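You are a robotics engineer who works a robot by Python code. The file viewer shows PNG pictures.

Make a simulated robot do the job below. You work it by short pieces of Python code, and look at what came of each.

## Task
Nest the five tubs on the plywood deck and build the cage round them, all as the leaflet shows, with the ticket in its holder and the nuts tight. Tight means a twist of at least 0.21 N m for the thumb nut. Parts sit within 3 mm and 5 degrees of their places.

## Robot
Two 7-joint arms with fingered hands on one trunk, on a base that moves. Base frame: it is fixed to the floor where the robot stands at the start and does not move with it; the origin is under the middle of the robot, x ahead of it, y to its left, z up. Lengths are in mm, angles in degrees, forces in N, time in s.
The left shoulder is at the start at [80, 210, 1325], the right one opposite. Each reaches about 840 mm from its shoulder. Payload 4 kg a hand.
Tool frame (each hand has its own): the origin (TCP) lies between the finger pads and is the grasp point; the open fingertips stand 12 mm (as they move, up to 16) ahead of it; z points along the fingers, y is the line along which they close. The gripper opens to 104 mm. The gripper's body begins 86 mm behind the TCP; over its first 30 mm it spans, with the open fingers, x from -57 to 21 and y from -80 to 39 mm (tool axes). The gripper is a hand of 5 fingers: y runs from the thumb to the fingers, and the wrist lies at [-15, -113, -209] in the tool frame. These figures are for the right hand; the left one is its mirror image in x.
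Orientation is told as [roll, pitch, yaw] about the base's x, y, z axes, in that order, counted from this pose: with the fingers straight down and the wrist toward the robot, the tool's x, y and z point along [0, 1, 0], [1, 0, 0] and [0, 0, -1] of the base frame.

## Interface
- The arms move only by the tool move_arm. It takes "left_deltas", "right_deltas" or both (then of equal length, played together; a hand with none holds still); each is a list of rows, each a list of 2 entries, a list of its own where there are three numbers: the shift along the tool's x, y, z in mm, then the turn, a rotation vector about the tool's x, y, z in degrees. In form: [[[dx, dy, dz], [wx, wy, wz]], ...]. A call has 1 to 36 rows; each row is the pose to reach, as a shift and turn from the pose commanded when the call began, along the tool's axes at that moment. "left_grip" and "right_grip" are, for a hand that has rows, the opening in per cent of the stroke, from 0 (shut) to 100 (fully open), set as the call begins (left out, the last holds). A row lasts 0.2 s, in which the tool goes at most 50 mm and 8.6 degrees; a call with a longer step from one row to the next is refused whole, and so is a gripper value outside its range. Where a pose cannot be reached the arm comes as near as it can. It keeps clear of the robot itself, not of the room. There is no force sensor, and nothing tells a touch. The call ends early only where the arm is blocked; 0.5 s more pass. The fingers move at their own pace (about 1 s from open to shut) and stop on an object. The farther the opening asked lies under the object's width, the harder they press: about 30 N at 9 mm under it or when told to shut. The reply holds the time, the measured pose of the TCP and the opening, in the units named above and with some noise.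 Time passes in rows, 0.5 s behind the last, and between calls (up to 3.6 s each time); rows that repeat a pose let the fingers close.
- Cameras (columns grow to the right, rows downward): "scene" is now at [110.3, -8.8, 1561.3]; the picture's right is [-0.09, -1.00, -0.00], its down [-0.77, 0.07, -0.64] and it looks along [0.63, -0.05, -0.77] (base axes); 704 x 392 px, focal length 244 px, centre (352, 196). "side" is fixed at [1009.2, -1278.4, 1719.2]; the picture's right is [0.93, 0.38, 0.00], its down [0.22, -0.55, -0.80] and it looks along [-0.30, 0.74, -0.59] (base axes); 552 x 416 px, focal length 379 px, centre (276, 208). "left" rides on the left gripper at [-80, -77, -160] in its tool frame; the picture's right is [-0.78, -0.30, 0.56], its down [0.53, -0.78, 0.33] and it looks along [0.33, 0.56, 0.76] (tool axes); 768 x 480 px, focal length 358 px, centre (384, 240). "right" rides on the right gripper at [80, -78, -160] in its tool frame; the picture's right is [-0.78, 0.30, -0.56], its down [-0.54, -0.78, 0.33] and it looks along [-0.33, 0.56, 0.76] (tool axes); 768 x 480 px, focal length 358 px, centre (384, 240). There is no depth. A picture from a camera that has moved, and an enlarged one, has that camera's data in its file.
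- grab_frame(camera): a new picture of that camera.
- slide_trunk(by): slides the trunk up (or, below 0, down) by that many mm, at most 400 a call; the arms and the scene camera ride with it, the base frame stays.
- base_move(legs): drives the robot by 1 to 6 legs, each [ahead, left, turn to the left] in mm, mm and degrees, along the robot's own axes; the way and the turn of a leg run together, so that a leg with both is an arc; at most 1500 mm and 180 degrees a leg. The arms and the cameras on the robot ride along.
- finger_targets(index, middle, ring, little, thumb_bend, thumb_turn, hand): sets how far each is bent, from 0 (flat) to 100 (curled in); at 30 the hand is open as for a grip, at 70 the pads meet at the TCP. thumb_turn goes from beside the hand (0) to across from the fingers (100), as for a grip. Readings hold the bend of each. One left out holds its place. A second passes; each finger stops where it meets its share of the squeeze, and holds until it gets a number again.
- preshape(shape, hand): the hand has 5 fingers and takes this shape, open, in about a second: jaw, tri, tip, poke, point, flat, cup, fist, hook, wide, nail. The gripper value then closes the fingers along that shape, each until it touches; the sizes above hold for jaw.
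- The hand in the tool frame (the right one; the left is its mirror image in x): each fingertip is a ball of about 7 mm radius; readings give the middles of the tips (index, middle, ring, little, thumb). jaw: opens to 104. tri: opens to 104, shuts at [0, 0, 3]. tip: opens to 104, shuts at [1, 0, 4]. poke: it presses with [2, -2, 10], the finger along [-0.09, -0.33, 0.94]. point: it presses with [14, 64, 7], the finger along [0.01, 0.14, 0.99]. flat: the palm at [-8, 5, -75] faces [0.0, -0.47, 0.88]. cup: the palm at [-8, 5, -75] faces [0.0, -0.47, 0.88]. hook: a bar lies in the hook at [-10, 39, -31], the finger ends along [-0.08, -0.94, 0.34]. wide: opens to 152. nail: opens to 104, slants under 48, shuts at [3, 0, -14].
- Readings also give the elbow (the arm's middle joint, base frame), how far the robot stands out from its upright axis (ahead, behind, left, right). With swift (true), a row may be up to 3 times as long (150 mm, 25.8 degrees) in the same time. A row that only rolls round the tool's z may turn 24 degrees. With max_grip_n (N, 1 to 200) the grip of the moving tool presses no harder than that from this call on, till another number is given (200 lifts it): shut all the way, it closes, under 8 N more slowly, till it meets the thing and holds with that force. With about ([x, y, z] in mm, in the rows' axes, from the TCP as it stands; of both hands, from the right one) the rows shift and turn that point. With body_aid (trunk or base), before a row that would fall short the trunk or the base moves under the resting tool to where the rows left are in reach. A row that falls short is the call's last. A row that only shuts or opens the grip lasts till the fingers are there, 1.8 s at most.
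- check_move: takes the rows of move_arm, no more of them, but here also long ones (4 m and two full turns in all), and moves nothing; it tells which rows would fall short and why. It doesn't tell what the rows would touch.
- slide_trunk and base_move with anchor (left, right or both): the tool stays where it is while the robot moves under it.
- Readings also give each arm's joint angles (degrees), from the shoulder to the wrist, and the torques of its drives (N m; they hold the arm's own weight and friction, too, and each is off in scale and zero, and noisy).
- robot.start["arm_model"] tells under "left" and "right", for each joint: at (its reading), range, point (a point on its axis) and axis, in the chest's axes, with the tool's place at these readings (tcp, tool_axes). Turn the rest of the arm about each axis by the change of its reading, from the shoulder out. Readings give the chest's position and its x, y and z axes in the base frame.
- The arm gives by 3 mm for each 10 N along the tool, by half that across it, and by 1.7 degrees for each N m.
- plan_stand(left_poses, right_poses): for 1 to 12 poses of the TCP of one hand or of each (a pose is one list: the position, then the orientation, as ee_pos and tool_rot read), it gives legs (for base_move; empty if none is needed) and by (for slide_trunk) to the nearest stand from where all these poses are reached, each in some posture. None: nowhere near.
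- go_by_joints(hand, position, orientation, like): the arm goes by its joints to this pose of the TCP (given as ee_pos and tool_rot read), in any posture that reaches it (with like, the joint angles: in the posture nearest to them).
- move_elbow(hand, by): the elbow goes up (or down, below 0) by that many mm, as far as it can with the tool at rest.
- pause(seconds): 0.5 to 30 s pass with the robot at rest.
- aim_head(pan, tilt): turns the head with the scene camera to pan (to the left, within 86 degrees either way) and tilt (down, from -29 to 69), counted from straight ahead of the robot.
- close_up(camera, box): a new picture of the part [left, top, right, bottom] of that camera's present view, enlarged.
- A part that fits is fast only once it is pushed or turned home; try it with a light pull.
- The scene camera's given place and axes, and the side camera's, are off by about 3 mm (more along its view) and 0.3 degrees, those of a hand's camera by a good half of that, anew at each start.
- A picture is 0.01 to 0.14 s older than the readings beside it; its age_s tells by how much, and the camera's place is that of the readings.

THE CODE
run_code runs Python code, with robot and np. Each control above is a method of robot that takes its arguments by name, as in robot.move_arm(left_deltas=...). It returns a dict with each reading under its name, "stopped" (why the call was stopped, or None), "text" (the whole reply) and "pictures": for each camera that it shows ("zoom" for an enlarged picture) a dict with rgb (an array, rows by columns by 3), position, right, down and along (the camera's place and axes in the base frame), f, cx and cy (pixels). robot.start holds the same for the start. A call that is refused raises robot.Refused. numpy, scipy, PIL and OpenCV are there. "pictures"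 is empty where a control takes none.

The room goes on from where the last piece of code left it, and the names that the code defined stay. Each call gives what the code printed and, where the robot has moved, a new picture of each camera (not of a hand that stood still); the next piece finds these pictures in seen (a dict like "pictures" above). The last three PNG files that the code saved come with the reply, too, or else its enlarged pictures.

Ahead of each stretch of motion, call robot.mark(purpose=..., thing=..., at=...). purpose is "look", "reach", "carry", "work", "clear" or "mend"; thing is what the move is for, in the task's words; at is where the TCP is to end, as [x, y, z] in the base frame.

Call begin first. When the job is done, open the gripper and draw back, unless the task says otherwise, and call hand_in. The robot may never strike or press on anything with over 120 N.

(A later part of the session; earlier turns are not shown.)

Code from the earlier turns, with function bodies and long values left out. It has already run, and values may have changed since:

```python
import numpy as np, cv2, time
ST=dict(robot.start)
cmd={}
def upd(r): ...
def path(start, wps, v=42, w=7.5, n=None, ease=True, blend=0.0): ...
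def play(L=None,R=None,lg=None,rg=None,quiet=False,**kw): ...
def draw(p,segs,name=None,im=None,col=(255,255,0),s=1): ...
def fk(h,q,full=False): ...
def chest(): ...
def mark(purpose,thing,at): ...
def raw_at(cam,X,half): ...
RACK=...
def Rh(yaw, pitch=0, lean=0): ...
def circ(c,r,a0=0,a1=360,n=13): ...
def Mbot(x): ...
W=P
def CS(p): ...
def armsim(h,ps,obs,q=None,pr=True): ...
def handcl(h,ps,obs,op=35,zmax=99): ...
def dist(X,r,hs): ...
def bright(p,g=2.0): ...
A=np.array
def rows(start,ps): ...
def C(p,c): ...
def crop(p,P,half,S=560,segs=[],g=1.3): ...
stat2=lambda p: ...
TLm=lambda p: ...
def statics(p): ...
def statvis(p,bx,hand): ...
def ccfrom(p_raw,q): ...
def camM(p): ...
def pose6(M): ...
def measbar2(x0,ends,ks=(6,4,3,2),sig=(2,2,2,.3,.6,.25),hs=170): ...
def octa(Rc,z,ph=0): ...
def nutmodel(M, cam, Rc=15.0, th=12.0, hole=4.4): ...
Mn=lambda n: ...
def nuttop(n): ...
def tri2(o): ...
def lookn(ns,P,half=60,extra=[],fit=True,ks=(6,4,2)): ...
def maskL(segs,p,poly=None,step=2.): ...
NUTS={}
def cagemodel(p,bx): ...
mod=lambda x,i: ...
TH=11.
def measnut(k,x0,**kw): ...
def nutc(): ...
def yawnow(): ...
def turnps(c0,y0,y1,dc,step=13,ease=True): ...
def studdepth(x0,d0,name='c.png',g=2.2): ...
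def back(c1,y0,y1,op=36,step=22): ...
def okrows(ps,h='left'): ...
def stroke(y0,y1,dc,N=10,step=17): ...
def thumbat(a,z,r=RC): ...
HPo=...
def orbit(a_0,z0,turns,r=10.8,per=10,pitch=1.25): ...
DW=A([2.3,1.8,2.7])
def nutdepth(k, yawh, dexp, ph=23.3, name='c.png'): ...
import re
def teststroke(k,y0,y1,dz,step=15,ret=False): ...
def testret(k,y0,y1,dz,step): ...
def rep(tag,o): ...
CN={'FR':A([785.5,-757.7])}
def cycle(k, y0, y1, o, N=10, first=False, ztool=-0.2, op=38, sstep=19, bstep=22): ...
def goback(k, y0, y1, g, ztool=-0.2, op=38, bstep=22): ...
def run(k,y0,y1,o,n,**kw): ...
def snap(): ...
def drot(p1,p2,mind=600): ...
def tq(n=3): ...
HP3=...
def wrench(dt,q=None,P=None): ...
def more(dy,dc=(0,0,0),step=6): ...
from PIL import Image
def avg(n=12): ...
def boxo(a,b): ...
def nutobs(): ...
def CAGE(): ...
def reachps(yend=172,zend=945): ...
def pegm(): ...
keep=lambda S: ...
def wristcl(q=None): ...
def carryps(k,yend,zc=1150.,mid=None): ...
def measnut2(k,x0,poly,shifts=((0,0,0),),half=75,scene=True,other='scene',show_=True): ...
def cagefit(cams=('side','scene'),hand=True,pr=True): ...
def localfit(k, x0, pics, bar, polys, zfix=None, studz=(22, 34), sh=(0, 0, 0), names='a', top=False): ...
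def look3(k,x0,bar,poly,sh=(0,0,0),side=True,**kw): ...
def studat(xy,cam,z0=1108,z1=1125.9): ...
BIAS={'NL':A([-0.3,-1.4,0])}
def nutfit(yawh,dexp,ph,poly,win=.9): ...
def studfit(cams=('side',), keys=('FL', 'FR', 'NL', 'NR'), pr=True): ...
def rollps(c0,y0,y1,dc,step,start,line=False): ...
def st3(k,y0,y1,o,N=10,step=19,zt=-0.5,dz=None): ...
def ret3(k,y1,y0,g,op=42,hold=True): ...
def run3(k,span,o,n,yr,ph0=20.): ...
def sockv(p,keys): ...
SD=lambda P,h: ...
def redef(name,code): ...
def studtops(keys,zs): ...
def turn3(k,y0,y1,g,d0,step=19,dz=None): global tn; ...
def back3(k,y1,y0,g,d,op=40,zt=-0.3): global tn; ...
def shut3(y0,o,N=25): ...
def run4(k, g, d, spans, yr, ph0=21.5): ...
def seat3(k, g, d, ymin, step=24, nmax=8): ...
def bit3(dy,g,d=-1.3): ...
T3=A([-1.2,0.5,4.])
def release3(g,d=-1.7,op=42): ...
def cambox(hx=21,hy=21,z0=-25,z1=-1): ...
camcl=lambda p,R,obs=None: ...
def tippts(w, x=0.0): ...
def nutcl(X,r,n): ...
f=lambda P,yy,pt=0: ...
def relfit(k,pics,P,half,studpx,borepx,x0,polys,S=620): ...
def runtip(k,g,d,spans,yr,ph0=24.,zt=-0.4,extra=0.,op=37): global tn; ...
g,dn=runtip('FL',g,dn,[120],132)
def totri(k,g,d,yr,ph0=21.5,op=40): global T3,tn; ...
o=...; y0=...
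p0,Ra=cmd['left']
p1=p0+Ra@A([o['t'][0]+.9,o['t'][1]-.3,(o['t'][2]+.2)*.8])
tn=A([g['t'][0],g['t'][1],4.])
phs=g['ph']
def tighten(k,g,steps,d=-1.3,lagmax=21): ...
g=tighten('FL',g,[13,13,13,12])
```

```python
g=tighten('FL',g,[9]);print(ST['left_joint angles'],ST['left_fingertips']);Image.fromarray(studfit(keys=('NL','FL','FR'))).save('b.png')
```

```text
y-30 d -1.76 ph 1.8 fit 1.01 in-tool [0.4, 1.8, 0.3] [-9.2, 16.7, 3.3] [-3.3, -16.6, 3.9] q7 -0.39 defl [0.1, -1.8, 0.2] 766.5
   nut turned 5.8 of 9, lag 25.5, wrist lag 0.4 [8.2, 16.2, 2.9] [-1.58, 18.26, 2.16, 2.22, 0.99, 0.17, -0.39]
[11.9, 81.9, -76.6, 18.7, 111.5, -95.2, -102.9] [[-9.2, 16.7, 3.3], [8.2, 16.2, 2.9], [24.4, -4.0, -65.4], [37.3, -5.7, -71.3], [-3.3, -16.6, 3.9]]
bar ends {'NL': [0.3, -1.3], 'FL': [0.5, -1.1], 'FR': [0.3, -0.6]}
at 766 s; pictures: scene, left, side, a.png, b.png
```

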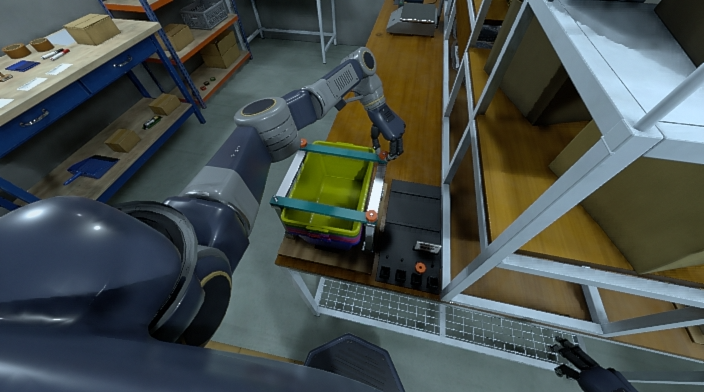

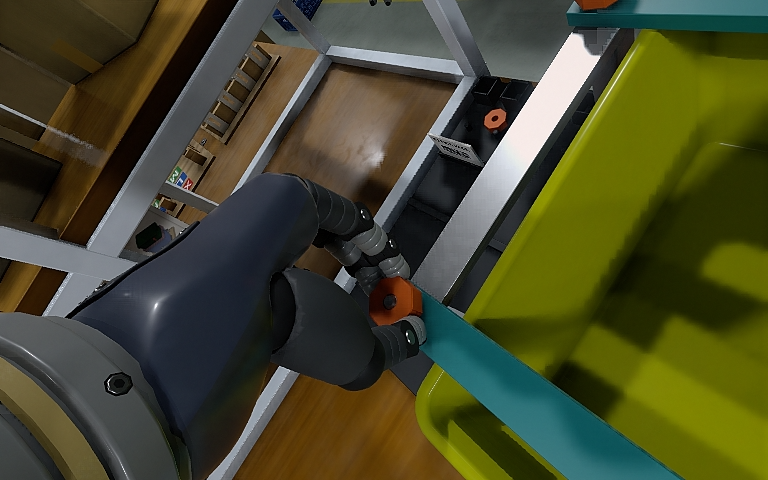

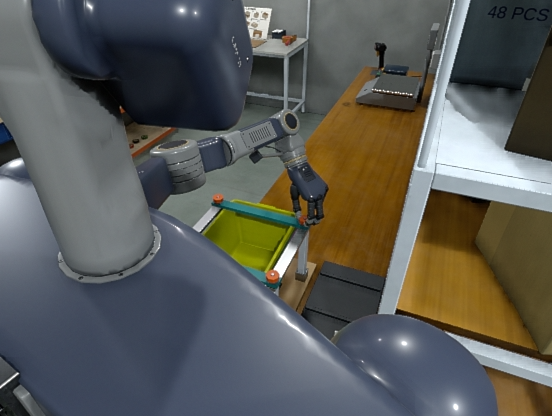

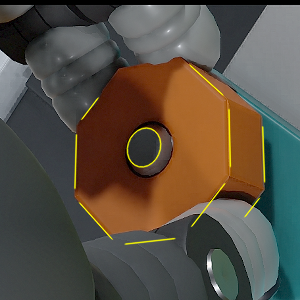

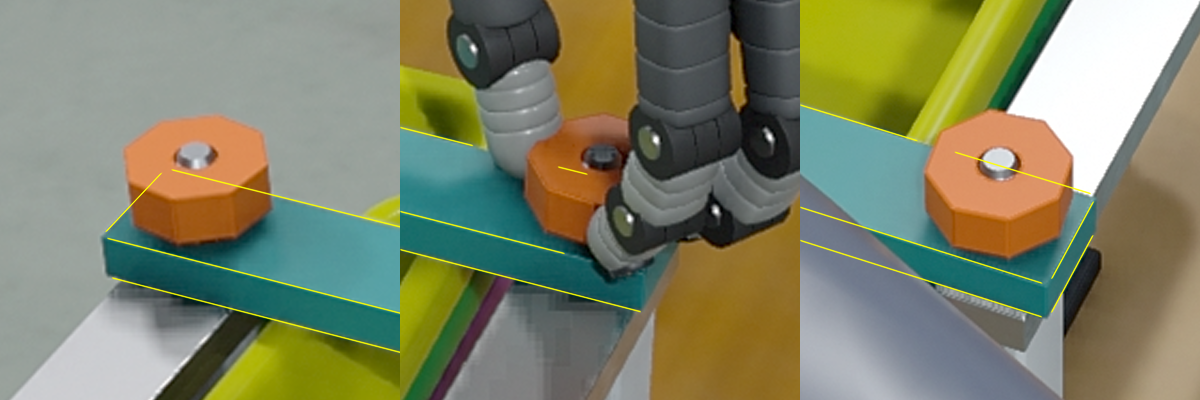

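```python
o=release3(g);Image.fromarray(studfit(keys=('NL','FL','FR'))).save('b.png')
```

```text
torques [-1.6 18.3  2.2  2.2  1.   0.2 -0.4] [-0.3 17.1  1.9  1.7  0.6 -0.2 -0. ] rot [ -0.4  -0.4 -29.3] [-0.5, -0.3, -30.0]
F [2.1 2.2 0.9] Mz -0.338 +- 0.071 res [ 0.5 -0.4  1.   0.4 -0.1  0.  -0. ]
(array([-0. , -0.1,  0.7,  0.3, -2.2, -1. ]), 190) -> 0.41 Nm
 open d -1.44 ph 2.6 fit 0.50 in-tool [-0.2, 1.3, -0.6] [-9.5, 28.9, 3.5] [-0.5, -30.1, 2.4] q7 -0.04 defl [0.2, -1.7, 1.5] 768.0
abs angle held 17.1 open 17.8
bar ends {'NL': [0.1, -1.3], 'FL': [0.5, -1.0], 'FR': [0.2, -0.5]}
at 768 s; pictures: scene, left, side, a.png, b.png
```

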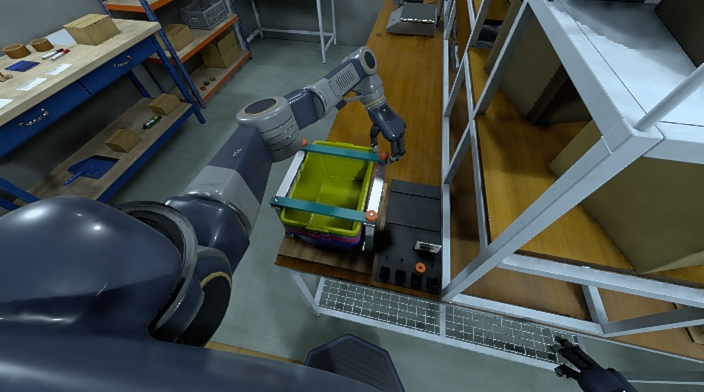

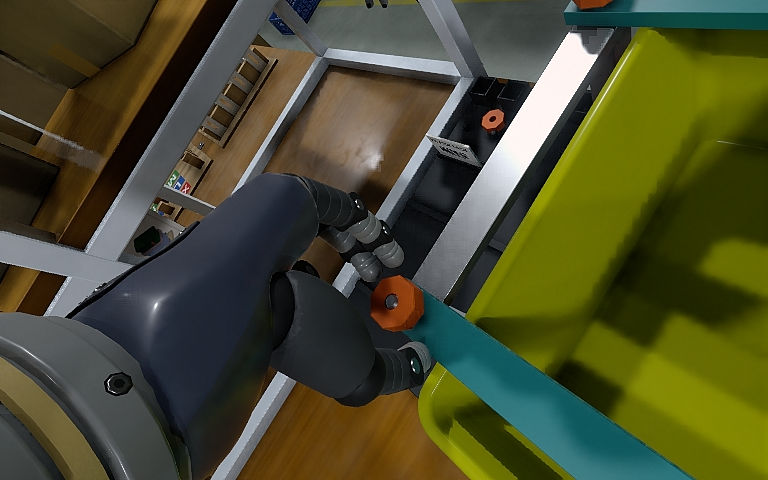

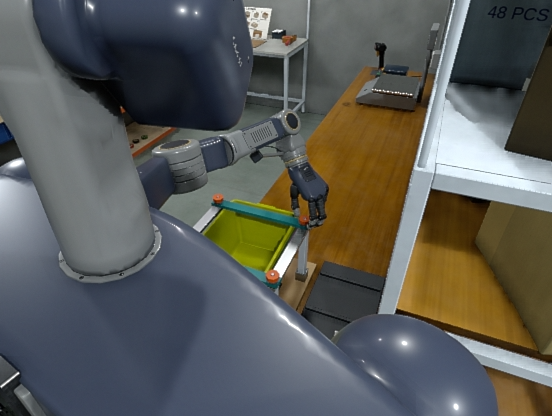

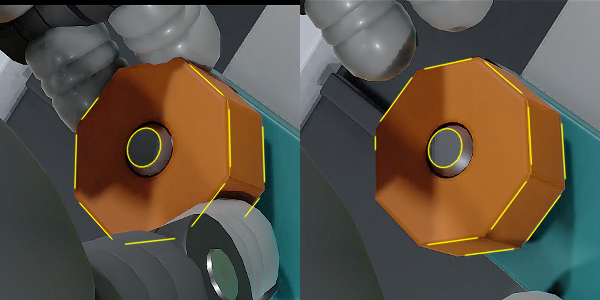

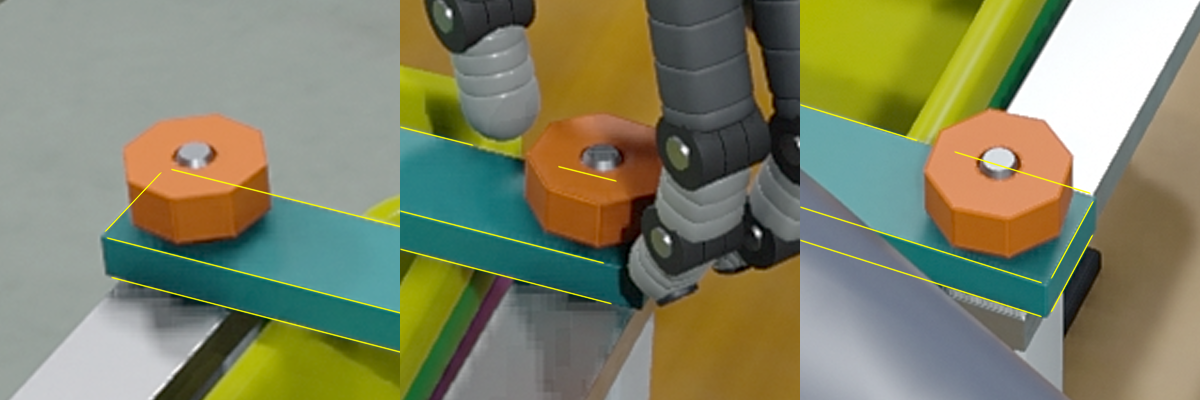

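```python
NUTS['FL']=1125.4;CUR='NR'
p=CS(raw_at('scene',[950,-765,915],55));draw(bright(p,1.6),nuttop('n2'),'b.png',s=1.2)
t3=A([-1.0,0.4,4.]);Rp=Rh(25,0);pg=A([950.9,-776.8,907.6])-Rp@t3-DW
p0,Ra=cmd['left'];y=yawnow()
wp=[(p0+[0,-1,22],Rh(y+8,0)),(A([850,-620,1158.]),Rh(-5,0)),(A([925,-730,1110.]),Rh(15,0)),(pg+[-2,0,90],Rh(24,0)),(pg+[0,0,32],Rp)]
a=path(cmd['left'],wp[:1],v=12,w=5,ease=False);ps=a+path(a[-1],wp[1:],v=44,w=7);print(len(ps),okrows(ps+[(pg,Rp)]));q=armsim('left',ps+[(pg,Rp)]*2,CAGE());print(handcl('left',ps+[(pg,Rp)],CAGE(),op=40));print([camcl(p,R,RACK+CAGE()) for p,R in ps])
cN=A([*W['NR'][:2],1126.])-DW
def rng(y0,y1,step=15):
    pre=[(A([900,-760,1160.]),Rh(25,0)),(A([700,-760,1170.]),Rh((25+y0)/2,0))]+[(cN-Rh(y0,0)@t3,Rh(y0,0))];st=[(cN-Rh(yy,0)@t3,Rh(yy,0)) for yy in np.arange(y0-step,y1-1,-step)]
    t_=robot.check_move(left_deltas=rows(cmd['left'],pre+st))['text'];m=re.search(r'row (\d+): ([^;]*);',t_);return 'ok' if t_.startswith('every') else (y0-step*(int(m.group(1))-3),m.group(2))
for y0,y1 in((45,-150),(60,-150),(90,-120),(135,-60),(180,0),(225,45)): print(y0,y1,rng(y0,y1))
```

```text
13 True
[(21, 166), (23, 160), (27, 146), (34, 133), (40, 125), (46, 113), (51, 104), (53, 93), (51, 75), (51, 60), (52, 50), (54, 22), (55, 14), (56, 1), (58, 1)] [ 26.  32. -89.  81.  29. -45.   5.] elbow [ 556. -912. 1142.] wrist [ 841. -811. 1121.]
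[1, 10, 12, 29, 52, 54, 67, 82, 81, 61, 43, 21, 13, 7]
[175.4, 187.5, 196.8, 202.1, 187.6, 167.1, 154.2, 136.6, 120.4, 108.0, 97.7, 94.9, 93.8]
45 -150 (-150, 'joint 6, 7 at its end (1 is at the shoulder)')
60 -150 (-150, 'joint 6, 7 at its end (1 is at the shoulder)')
90 -120 ok
135 -60 ok
180 0 ok
225 45 ok
at 768 s; pictures: scene, side, b.png
```

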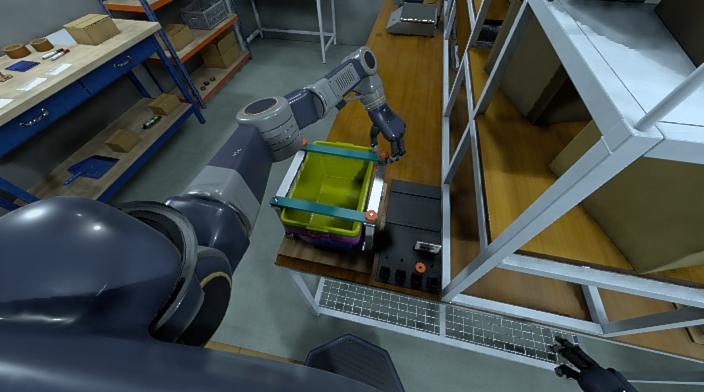

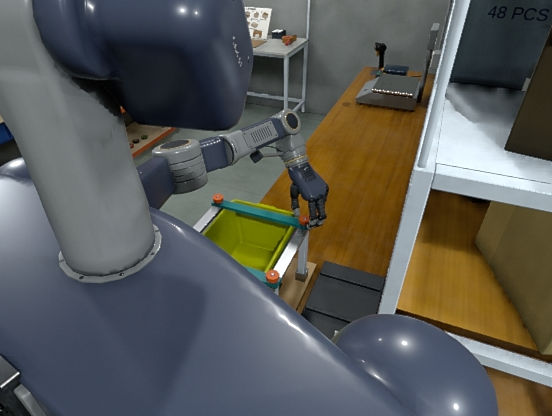

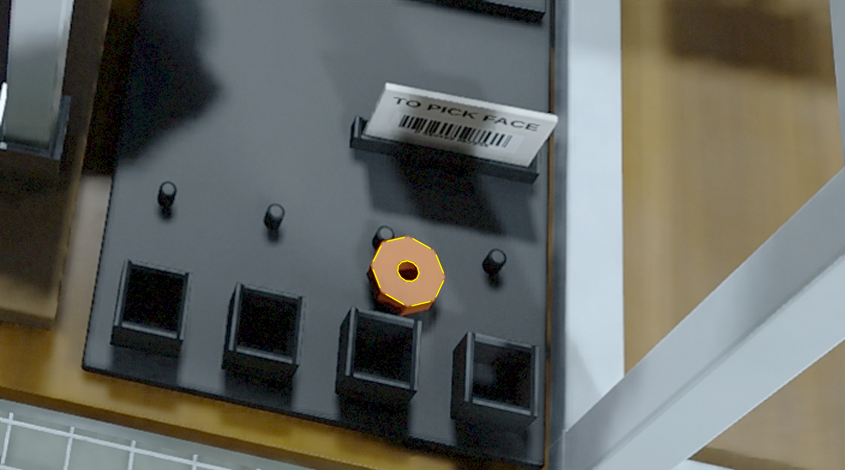

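```python
mark('reach','thumb nut',pg);r=play(L=ps,lg=39);print(ST['left_fingertips'],wristcl())
tp=lookn(['n2'],[950,-775,920],half=60)
def forecl(q=None,obs=None):
    c,Rc=chest();Pt,Rt,pts,ax=fk('left',A(ST['left_joint angles']) if q is None else q,True);pts=pts@Rc.T+c+DW;ax=ax@Rc.T
    X=np.vstack([np.linspace(pts[4]+ax[4]*40,pts[5],12),np.linspace(pts[3],pts[4],3)]);r_=np.r_[np.linspace(42,33,12),55,50,45];r_[11]=42;return round(float(dist(X,r_,CAGE() if obs is None else obs)),1),pts[[3,4,5]].round()
print(forecl());q=armsim('left',[(pg,Rp)],CAGE(),pr=False);print(forecl(q))
```

```text
left pos [950.1, -779.8, 942.3] rot [-0.3, 0.0, 24.9] w 42.0 | cmd [ 947.8 -777.9  940.9] [ 0.  0. 25.] q [20.9, 58.5, -111.2, 87.2, 34.6, -37.3, 37.0] elbow [538.5, -817.5, 1243.4]
[[-9.0, 26.8, 4.7], [7.3, 28.3, 4.3], [25.4, -6.9, -55.1], [36.8, -8.7, -61.7], [0.2, -28.3, 2.4]] (139.4, array([ 839., -813., 1156.]), array([-0.1, -0.9, -0.4]))
n [30] of [33] med px 0.09 cam [[0.11, 0.02, 0.5, -0.0, 0.01, -0.0]]
true tcp - cmd [3.8 0.2 3. ]
index [ 979.7 -774.6  939.3] thumb [ 925.8 -789.4  941.5] mid [ 952.8 -782.   940.4]
(20.0, array([[ 553., -806., 1248.],
       [ 647., -819., 1226.],
       [ 839., -813., 1156.]]))
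(10.1, array([[ 557., -826., 1218.],
       [ 652., -831., 1195.],
       [ 841., -810., 1121.]]))
at 771 s; pictures: scene, left, side, b.png, a.png
```

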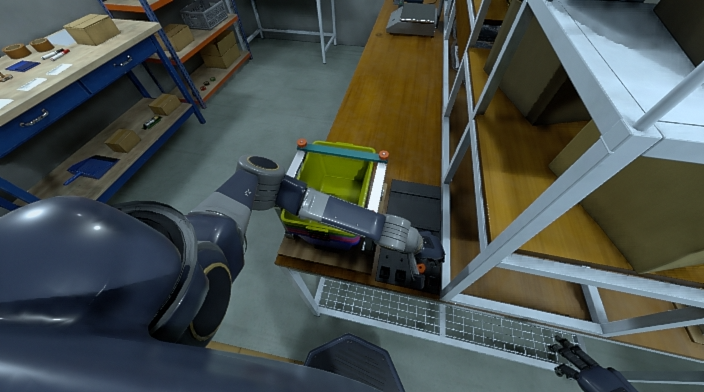

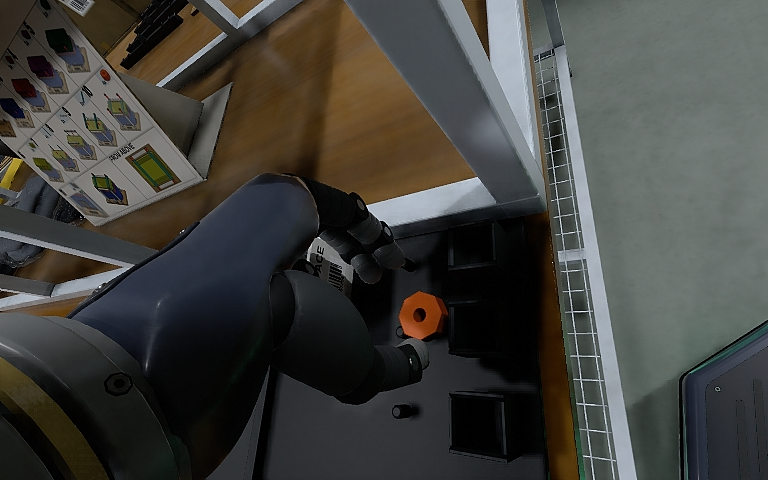

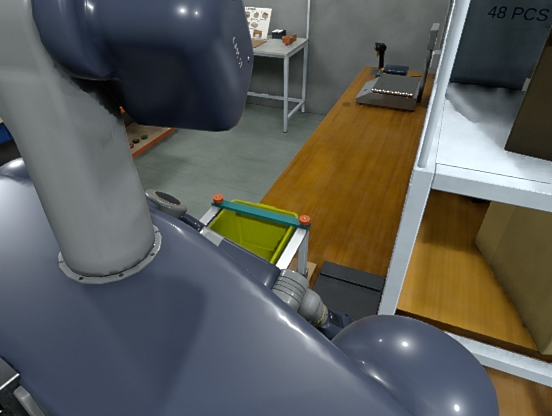

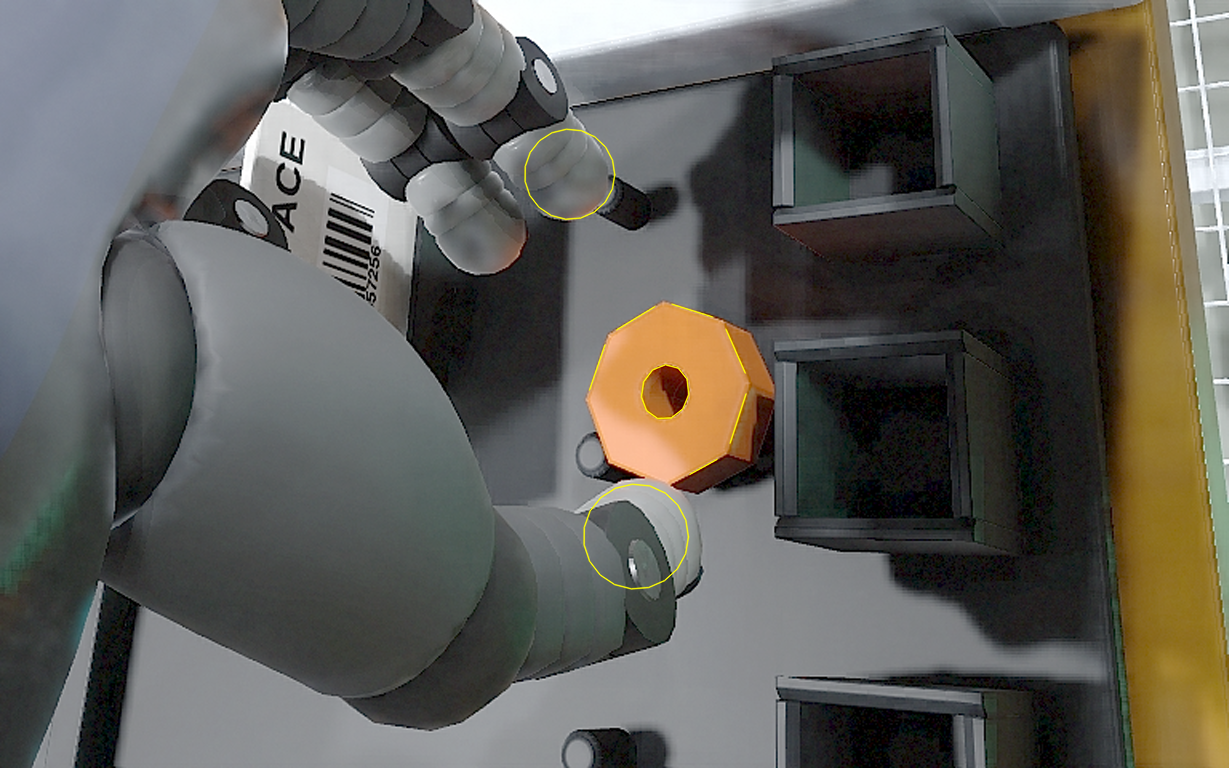

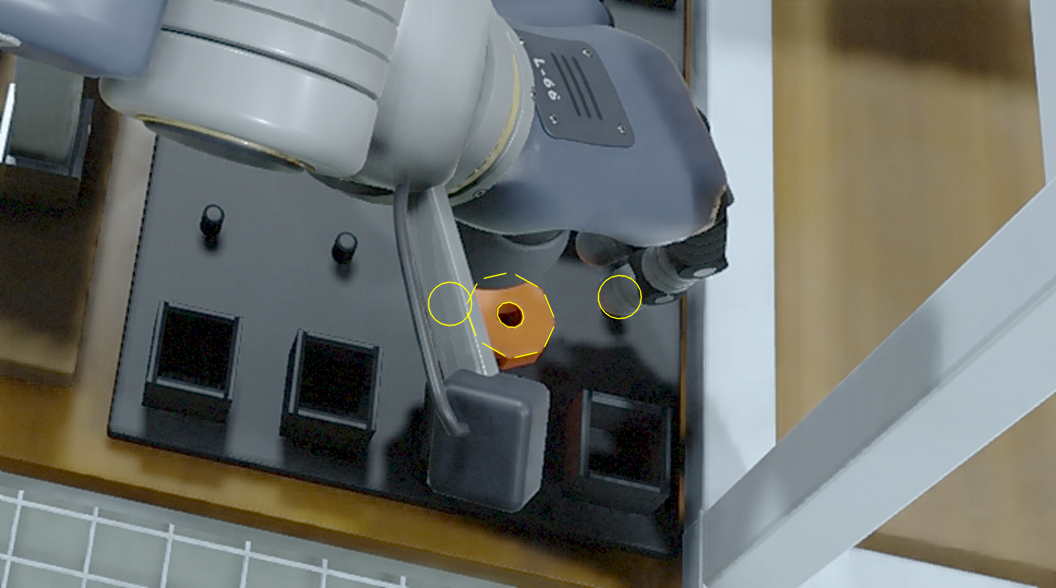

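```python
pg2=pg+[-1.5,1.6,-.5];ps=path(cmd['left'],[(pg2+[0,0,20],Rp),(pg2,Rp)],v=10);tn=t3.copy()
if okrows(ps):
    r=play(L=ps);print(forecl());o=nutfit(25,5,22.5,HPo);rep('open',o)
    if abs(o['t'][0]+1)<2 and abs(o['t'][1])<2.5 and abs(o['t'][2])<1.8 and o['sc']<.9:
        r=play(L=[cmd['left']],lg=0,max_grip_n=20,quiet=True);g=nutfit(25,5,22.5,HP3);rep('shut',g);print(g['x'].round(1),ST['left_fingertips']);Image.fromarray(np.hstack([o['im'],g['im']])).save('a.png')
    else: Image.fromarray(o['im']).save('a.png')
```

```text
left pos [947.6, -777.0, 910.0] rot [-0.2, 0.0, 24.9] w 42.0 | cmd [ 946.3 -776.3  908.4] [ 0.  0. 25.] q [20.1, 55.1, -112.4, 81.6, 32.4, -33.1, 36.3] elbow [544.4, -824.7, 1228.2]
(9.7, array([[ 558., -814., 1234.],
       [ 652., -824., 1206.],
       [ 838., -810., 1124.]]))
 open d 5.90 ph 22.5 fit 0.43 in-tool [-1.8, -0.7, 1.3] [-9.0, 26.8, 4.7] [0.2, -28.3, 2.4] q7 0.02 defl [1.3, -0.7, 1.6] 772.3
 shut d 5.90 ph 15.9 fit 0.77 in-tool [-3.5, 1.8, 0.4] [-9.1, 19.8, 3.8] [-0.5, -16.1, 2.8] q7 -0.01 defl [1.5, -1.0, 1.9] 774.4
[ 952.  -777.5  912.6    1.7    0.2   40.9] [[-9.1, 19.8, 3.8], [9.1, 14.9, 3.2], [24.5, -6.5, -63.4], [36.3, -7.3, -68.8], [-0.5, -16.1, 2.8]]
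at 774 s; pictures: scene, left, side, a.png
```

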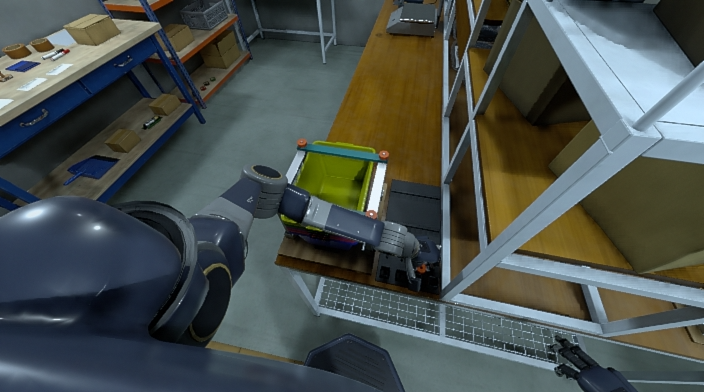

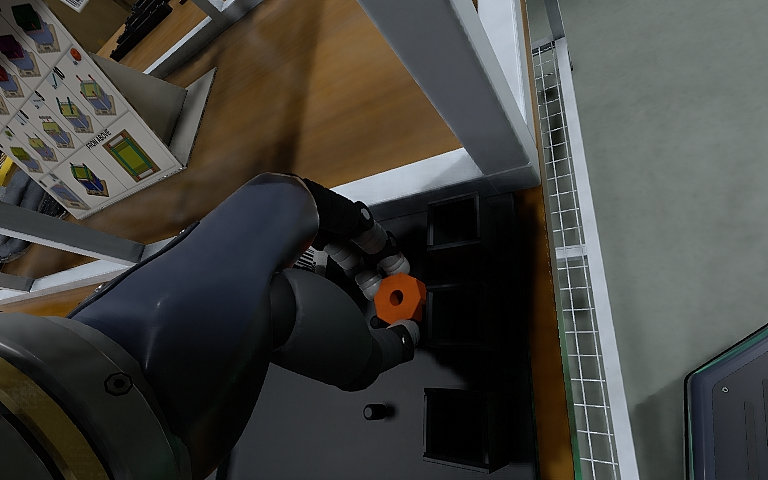

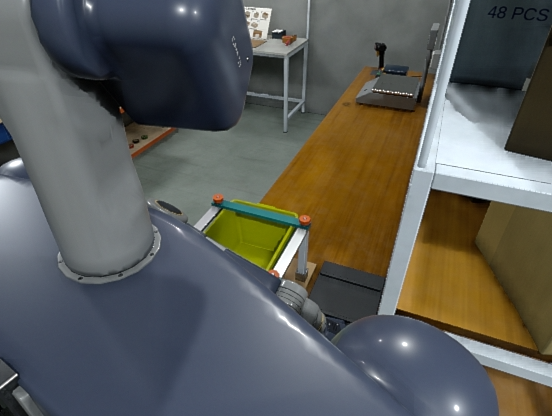

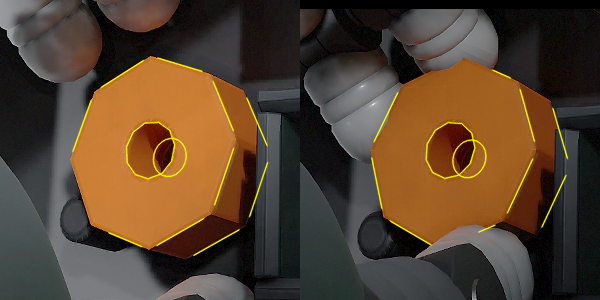

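```python
tn=A([-3.4,1.5,4.]);c=nutc();f=lambda P,yy,pt=0:(A(P,float)-Rh(yy,pt)@tn,Rh(yy,pt))
tgt=A([*W['NR'][:2],1126.9+11+27-4.])-DW
a=path(cmd['left'],[f(c+[0,0,20],25)],v=9,ease=False)
wp=[f(c+[-2,0,70],25),f([915,-775,1090],27),f([860,-770,1160],30),f([790,-762,1180],33),f([600,-758,1180],41),f(tgt+[6,0,10],44),f(tgt,44)]
ps=a+path(a[-1],wp,v=44,w=7);ok=okrows(ps);print(len(ps),ok);cl=handcl('left',ps,CAGE(),op=22);print(cl);q=A(ST['left_joint angles']);fc=[]
for p_ in ps: q=armsim('left',[p_],RACK,q=q,pr=False);fc.append(forecl(q)[0])
print(fc,q.round())
if ok and min(cl)>3 and min(fc)>5:
    mark('carry','thumb nut',A([*W['NR'][:2],1130.])-DW);r=play(L=ps);print(ST['left_fingertips'])
    o=nutfit(yawnow(),5,16,HP3);rep('grip',o);print(o['x'].round(1))
    P=W['NR']+[0,0,12];pS=CS(raw_at('scene',P,45));pH=C(raw_at('left',P,42),'left')
    Image.fromarray(np.hstack([crop(p,P,38,S=900,g=1.5,segs=[circ(W['NR'],2.85,0,360,16)]+nutmodel(Mbot(o['x']),p,th=TH))[1] for p in(pS,pH)])).save('a.png')
```

```text
18 True
[5, 5, 6, 17, 36, 53, 74, 65, 49, 39, 46, 49, 62, 65, 65, 54, 38, 28]
[9.8, 11.0, 12.2, 22.8, 52.0, 63.7, 69.4, 82.1, 103.2, 131.8, 166.3, 190.3, 189.6, 186.4, 195.9, 196.5, 195.3, 193.5] [101.  58. -73. 113.  85. -84. -31.]
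left pos [529.6, -758.2, 1163.4] rot [0.0, -0.1, 44.2] w 20.0 | cmd [ 530.2 -756.7 1162.2] [ 0.  0. 44.] q [105.3, 80.1, -89.4, 113.6, 100.5, -61.6, -32.4] elbow [318.6, -1115.8, 1344.6]
[[-9.0, 19.1, 3.7], [9.1, 14.9, 3.2], [25.8, -4.6, -64.5], [36.9, -5.0, -71.0], [-0.5, -16.2, 2.8]]
 grip d 5.26 ph 17.2 fit 0.98 in-tool [-3.6, 1.9, 0.5] [-9.0, 19.1, 3.7] [-0.5, -16.2, 2.8] q7 -0.07 defl [-0.6, -1.5, 1.2] 778.8
[ 535.2 -758.3 1164.7    2.8   -0.9   61.2]
at 779 s; pictures: scene, left, side, a.png
```

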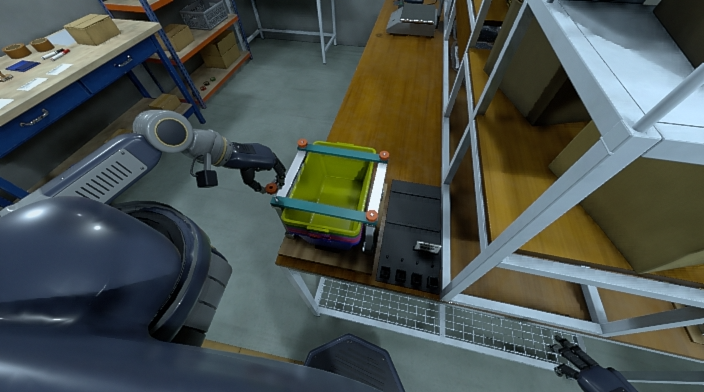

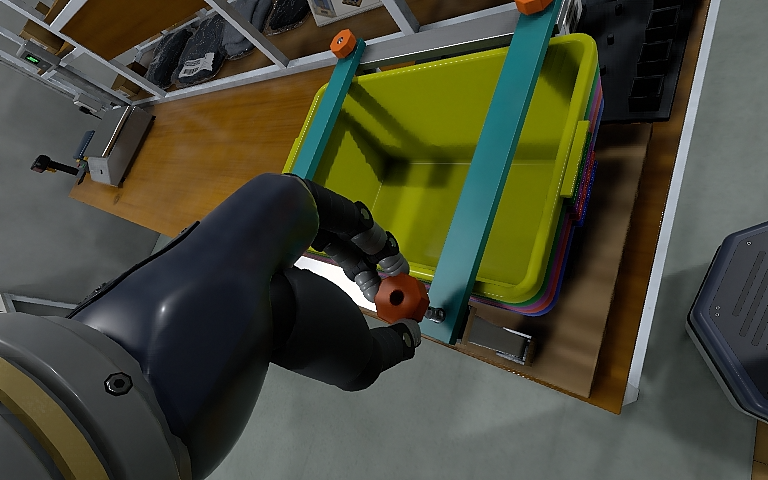

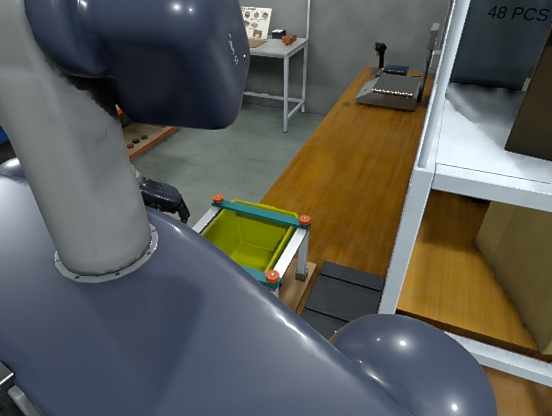

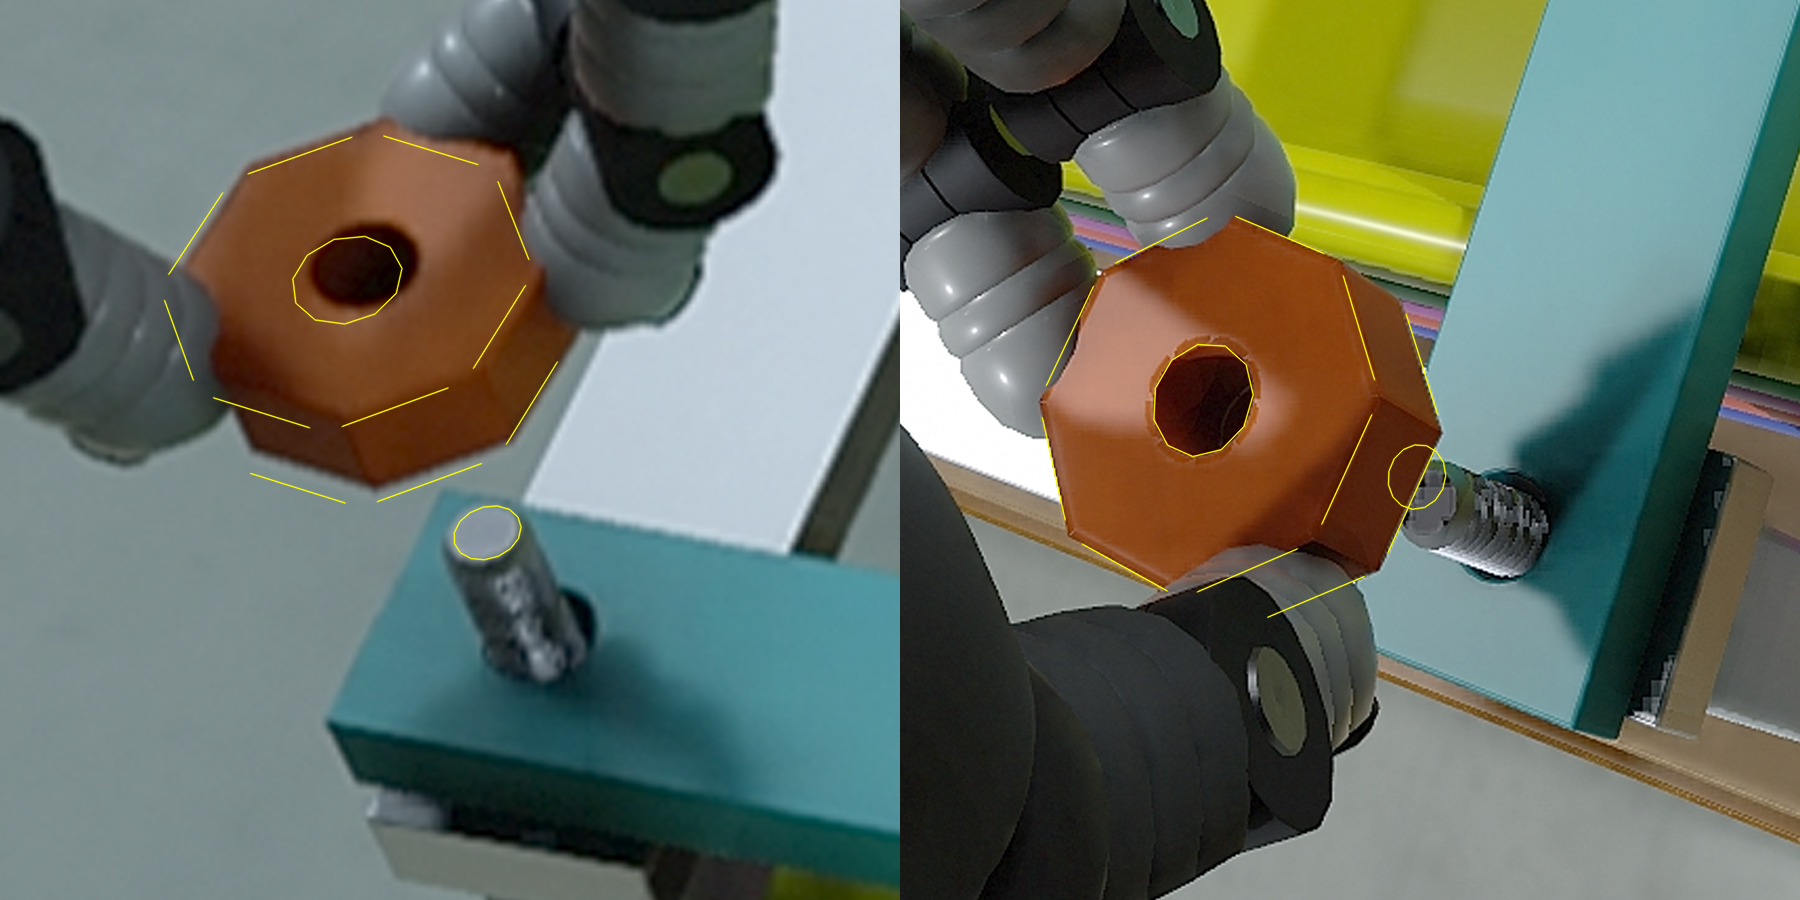

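```python
x,dv=relfit('NR',[pS,pH],P,38,[(488,533),(532,502)],[(365,265),(303,401)],o['x'],[None,HP3],S=900)
```

```text
bore - stud top [ 0.8 -0.9 39.2] 0.18
n [148, 170] of [229, 230] med px 0.21 cam [[0.32, -0.12, -0.18, 0.0, 0.0, 0.0], [0.1, -0.2, -0.95, 0.0, 0.0, -0.0]]
hub - stud top [ 0.3 -0.2 24.2] axis [ 2.8 -2.2] [0.1 0.2 0.3 0.4 0.5 0.7]
at 779 s; pictures: a.png
```

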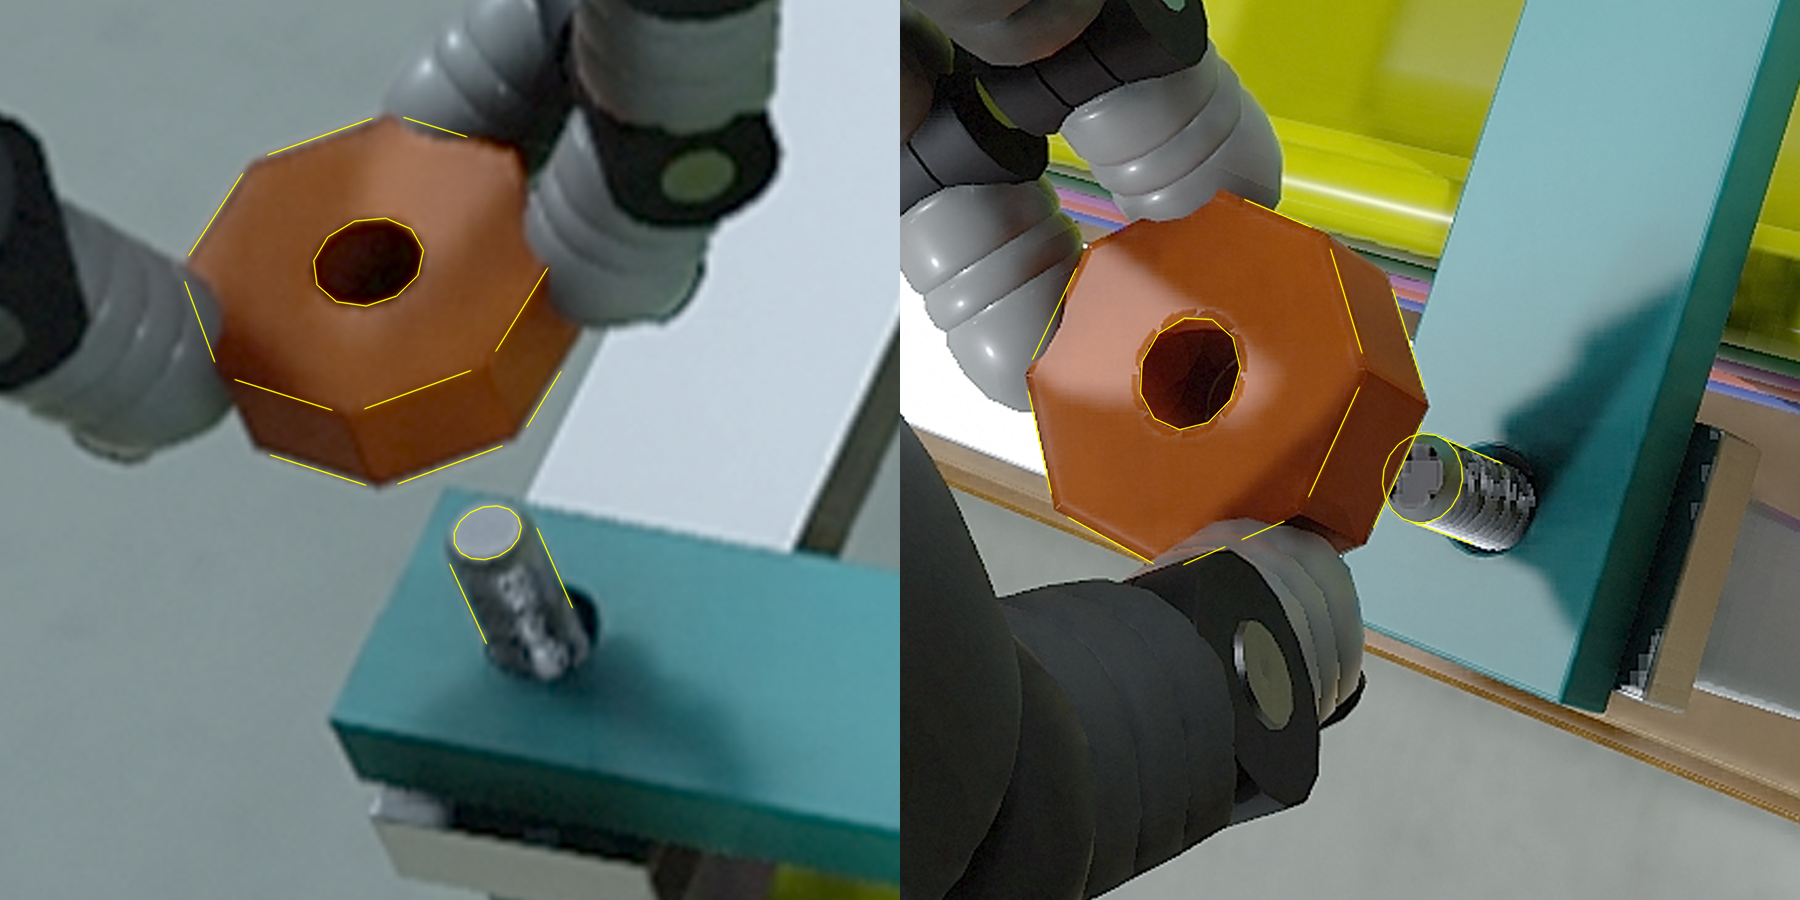

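```python
c=nutc();R_=cmd['left'][1];d0=A(ST['left_ee_pos'])-cmd['left'][0]
ps=[(c+A([-.2,0.,0])+A([-.3,.25,0])*s+[0,0,dz]-R_@tn,R_) for s,dz in((0,-6),(0,-14),(0,-20),(0,-23.3),(.3,-25.5),(1,-27.5))]
if okrows(ps):
    r=play(L=ps);print(ST['left_fingertips'],ST['left_joint torques'])
    o=nutfit(yawnow(),9,17,HP3);rep('grip',o);print(o['x'].round(1))
    P=W['NR'];pS=CS(raw_at('scene',P,30));pH=C(raw_at('left',P,32),'left')
    Image.fromarray(np.hstack([crop(p,P,26,S=620,g=1.6)[1] for p in(pS,pH)])).save('a.png')
```

```text
left pos [530.4, -756.5, 1136.4] rot [0.0, -0.1, 44.2] w 20.0 | cmd [ 529.7 -756.5 1134.7] [ 0.  0. 44.] q [105.7, 77.6, -94.0, 112.8, 97.3, -58.6, -34.2] elbow [318.9, -1116.5, 1332.6]
[[-9.0, 19.1, 3.7], [9.1, 14.9, 3.2], [25.8, -4.6, -64.5], [36.9, -5.0, -71.0], [-0.5, -16.2, 2.8]] [-1.0, 9.2, 3.59, 1.85, 0.32, 1.08, 0.05]
 grip d 9.90 ph 16.9 fit 0.75 in-tool [-3.5, 2.2, 0.2] [-9.0, 19.1, 3.7] [-0.5, -16.2, 2.8] q7 0.05 defl [0.7, -0.0, 1.7] 780.3
[ 535.9 -757.9 1137.     3.    -0.7   60.9]
at 780 s; pictures: scene, left, side, a.png
```

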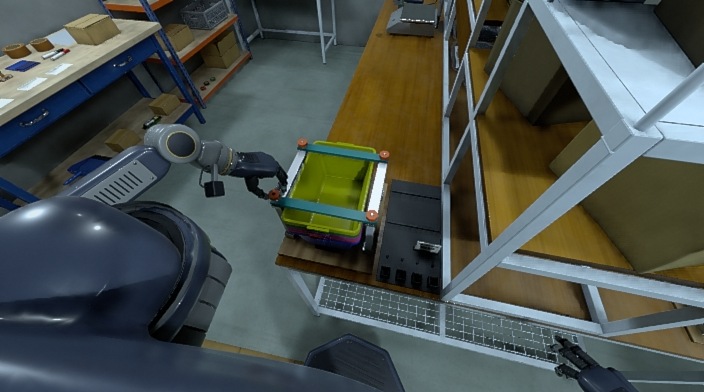

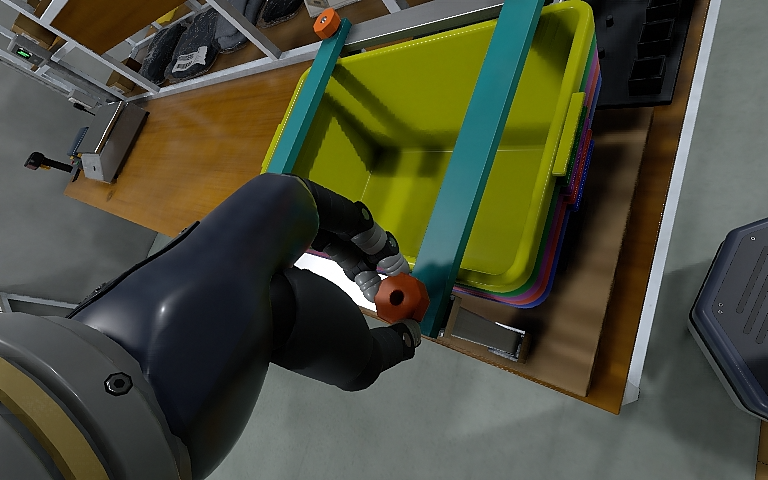

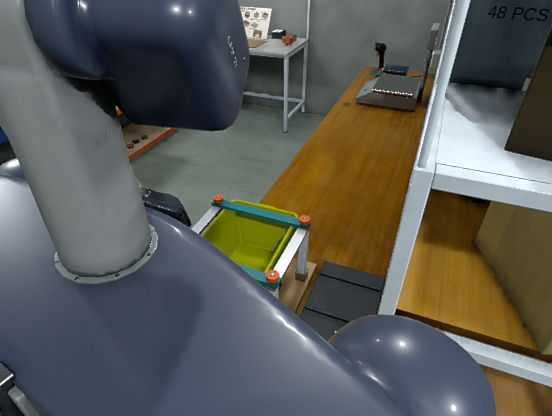

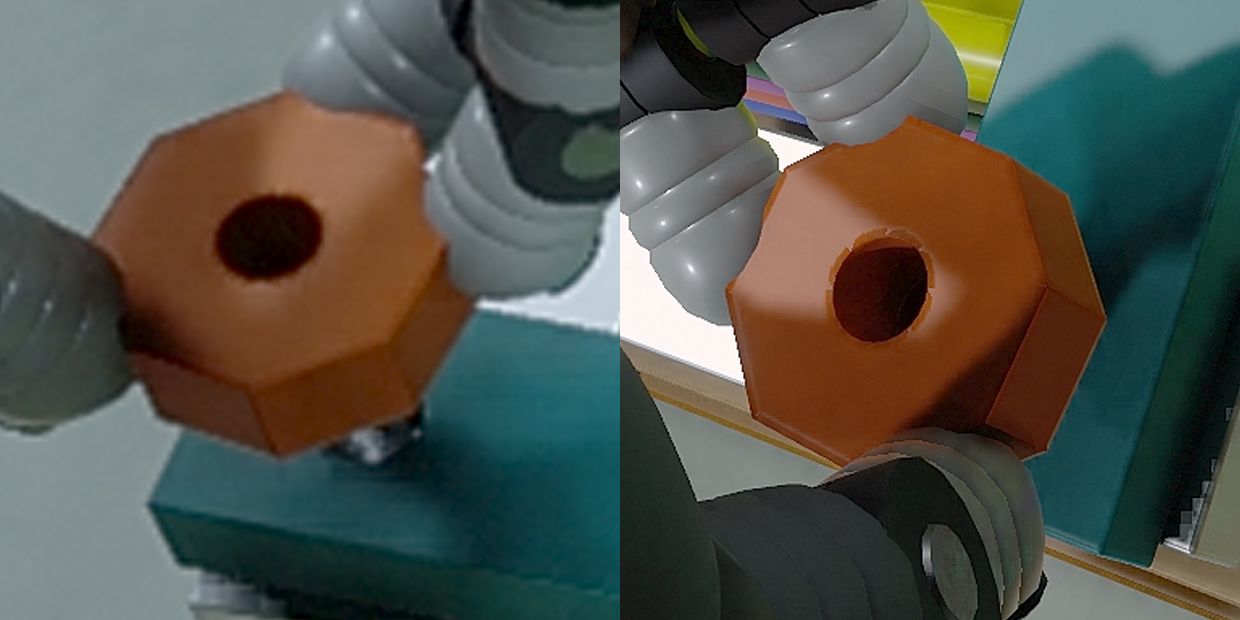

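```python
tn=A([-3.5,2.0,4.]);c=nutc();R_=cmd['left'][1];CN['NR']=c[:2].copy();print(CN['NR'])
mark('work','thumb nut',c+[0,0,-6])
ps=[(c+[0,0,dz]-R_@tn,R_) for dz in(-3,-6,-8.4,-10.2)]
r=play(L=ps,quiet=True);o=nutfit(yawnow(),3.8,17,HP3);rep('down',o);im0=o['im'];print(o['x'].round(1));Image.fromarray(im0).save('a.png')
c=nutc()
for y1 in(-136,-121,-106,-91):
    ps=rollps(c,44,y1,[0,0,-.6],16,cmd['left']);ok=okrows(ps);print(y1,len(ps),ok,ok and okrows(ps+rollps(c,y1,y1+(180 if y1<-130 else 135),[0,0,0],22.5,ps[-1],line=True)))
armsim('left',rollps(c,44,-136,[0,0,-.6],16,cmd['left']),CAGE())
```

```text
[ 533.6 -757.6]
 down d 4.18 ph 16.7 fit 0.43 in-tool [-2.8, 1.8, 0.0] [-8.5, 18.5, 4.2] [0.9, -17.0, 2.7] q7 -0.04 defl [2.2, -0.8, 4.1] 781.3
[ 534.9 -755.9 1130.     0.1   -0.1   60.7]
left hand would fall short: row 14 (row 14: joint 6, 7 at its end (1 is at the shoulder); short by 0.0 mm and 3.0 degrees; another posture of the arm reaches the last pose; with body_aid the robot looks for a place from which the rows are in reach)
left fingertips at the last pose, as now bent (base frame): [[519.0, -767.0, 1120.0], [533.0, -776.0, 1121.0], [559.0, -776.0, 1190.0], [567.0, -783.0, 1195.0], [551.0, -748.0, 1121.0]]
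-136 14 False False
-121 13 True True
-106 12 True True
-91 11 True True
[(4, 190), (9, 190), (14, 191), (20, 190), (21, 190), (16, 190), (13, 190), (10, 181), (8, 176), (7, 176), (7, 180), (7, 189), (0, 187), (-17, 182)] [  55.   89. -103.   97.   91. -114. -171.] elbow [ 395. -860. 1399.] wrist [ 641. -696. 1335.]
at 781 s; pictures: scene, left, side, a.png
```

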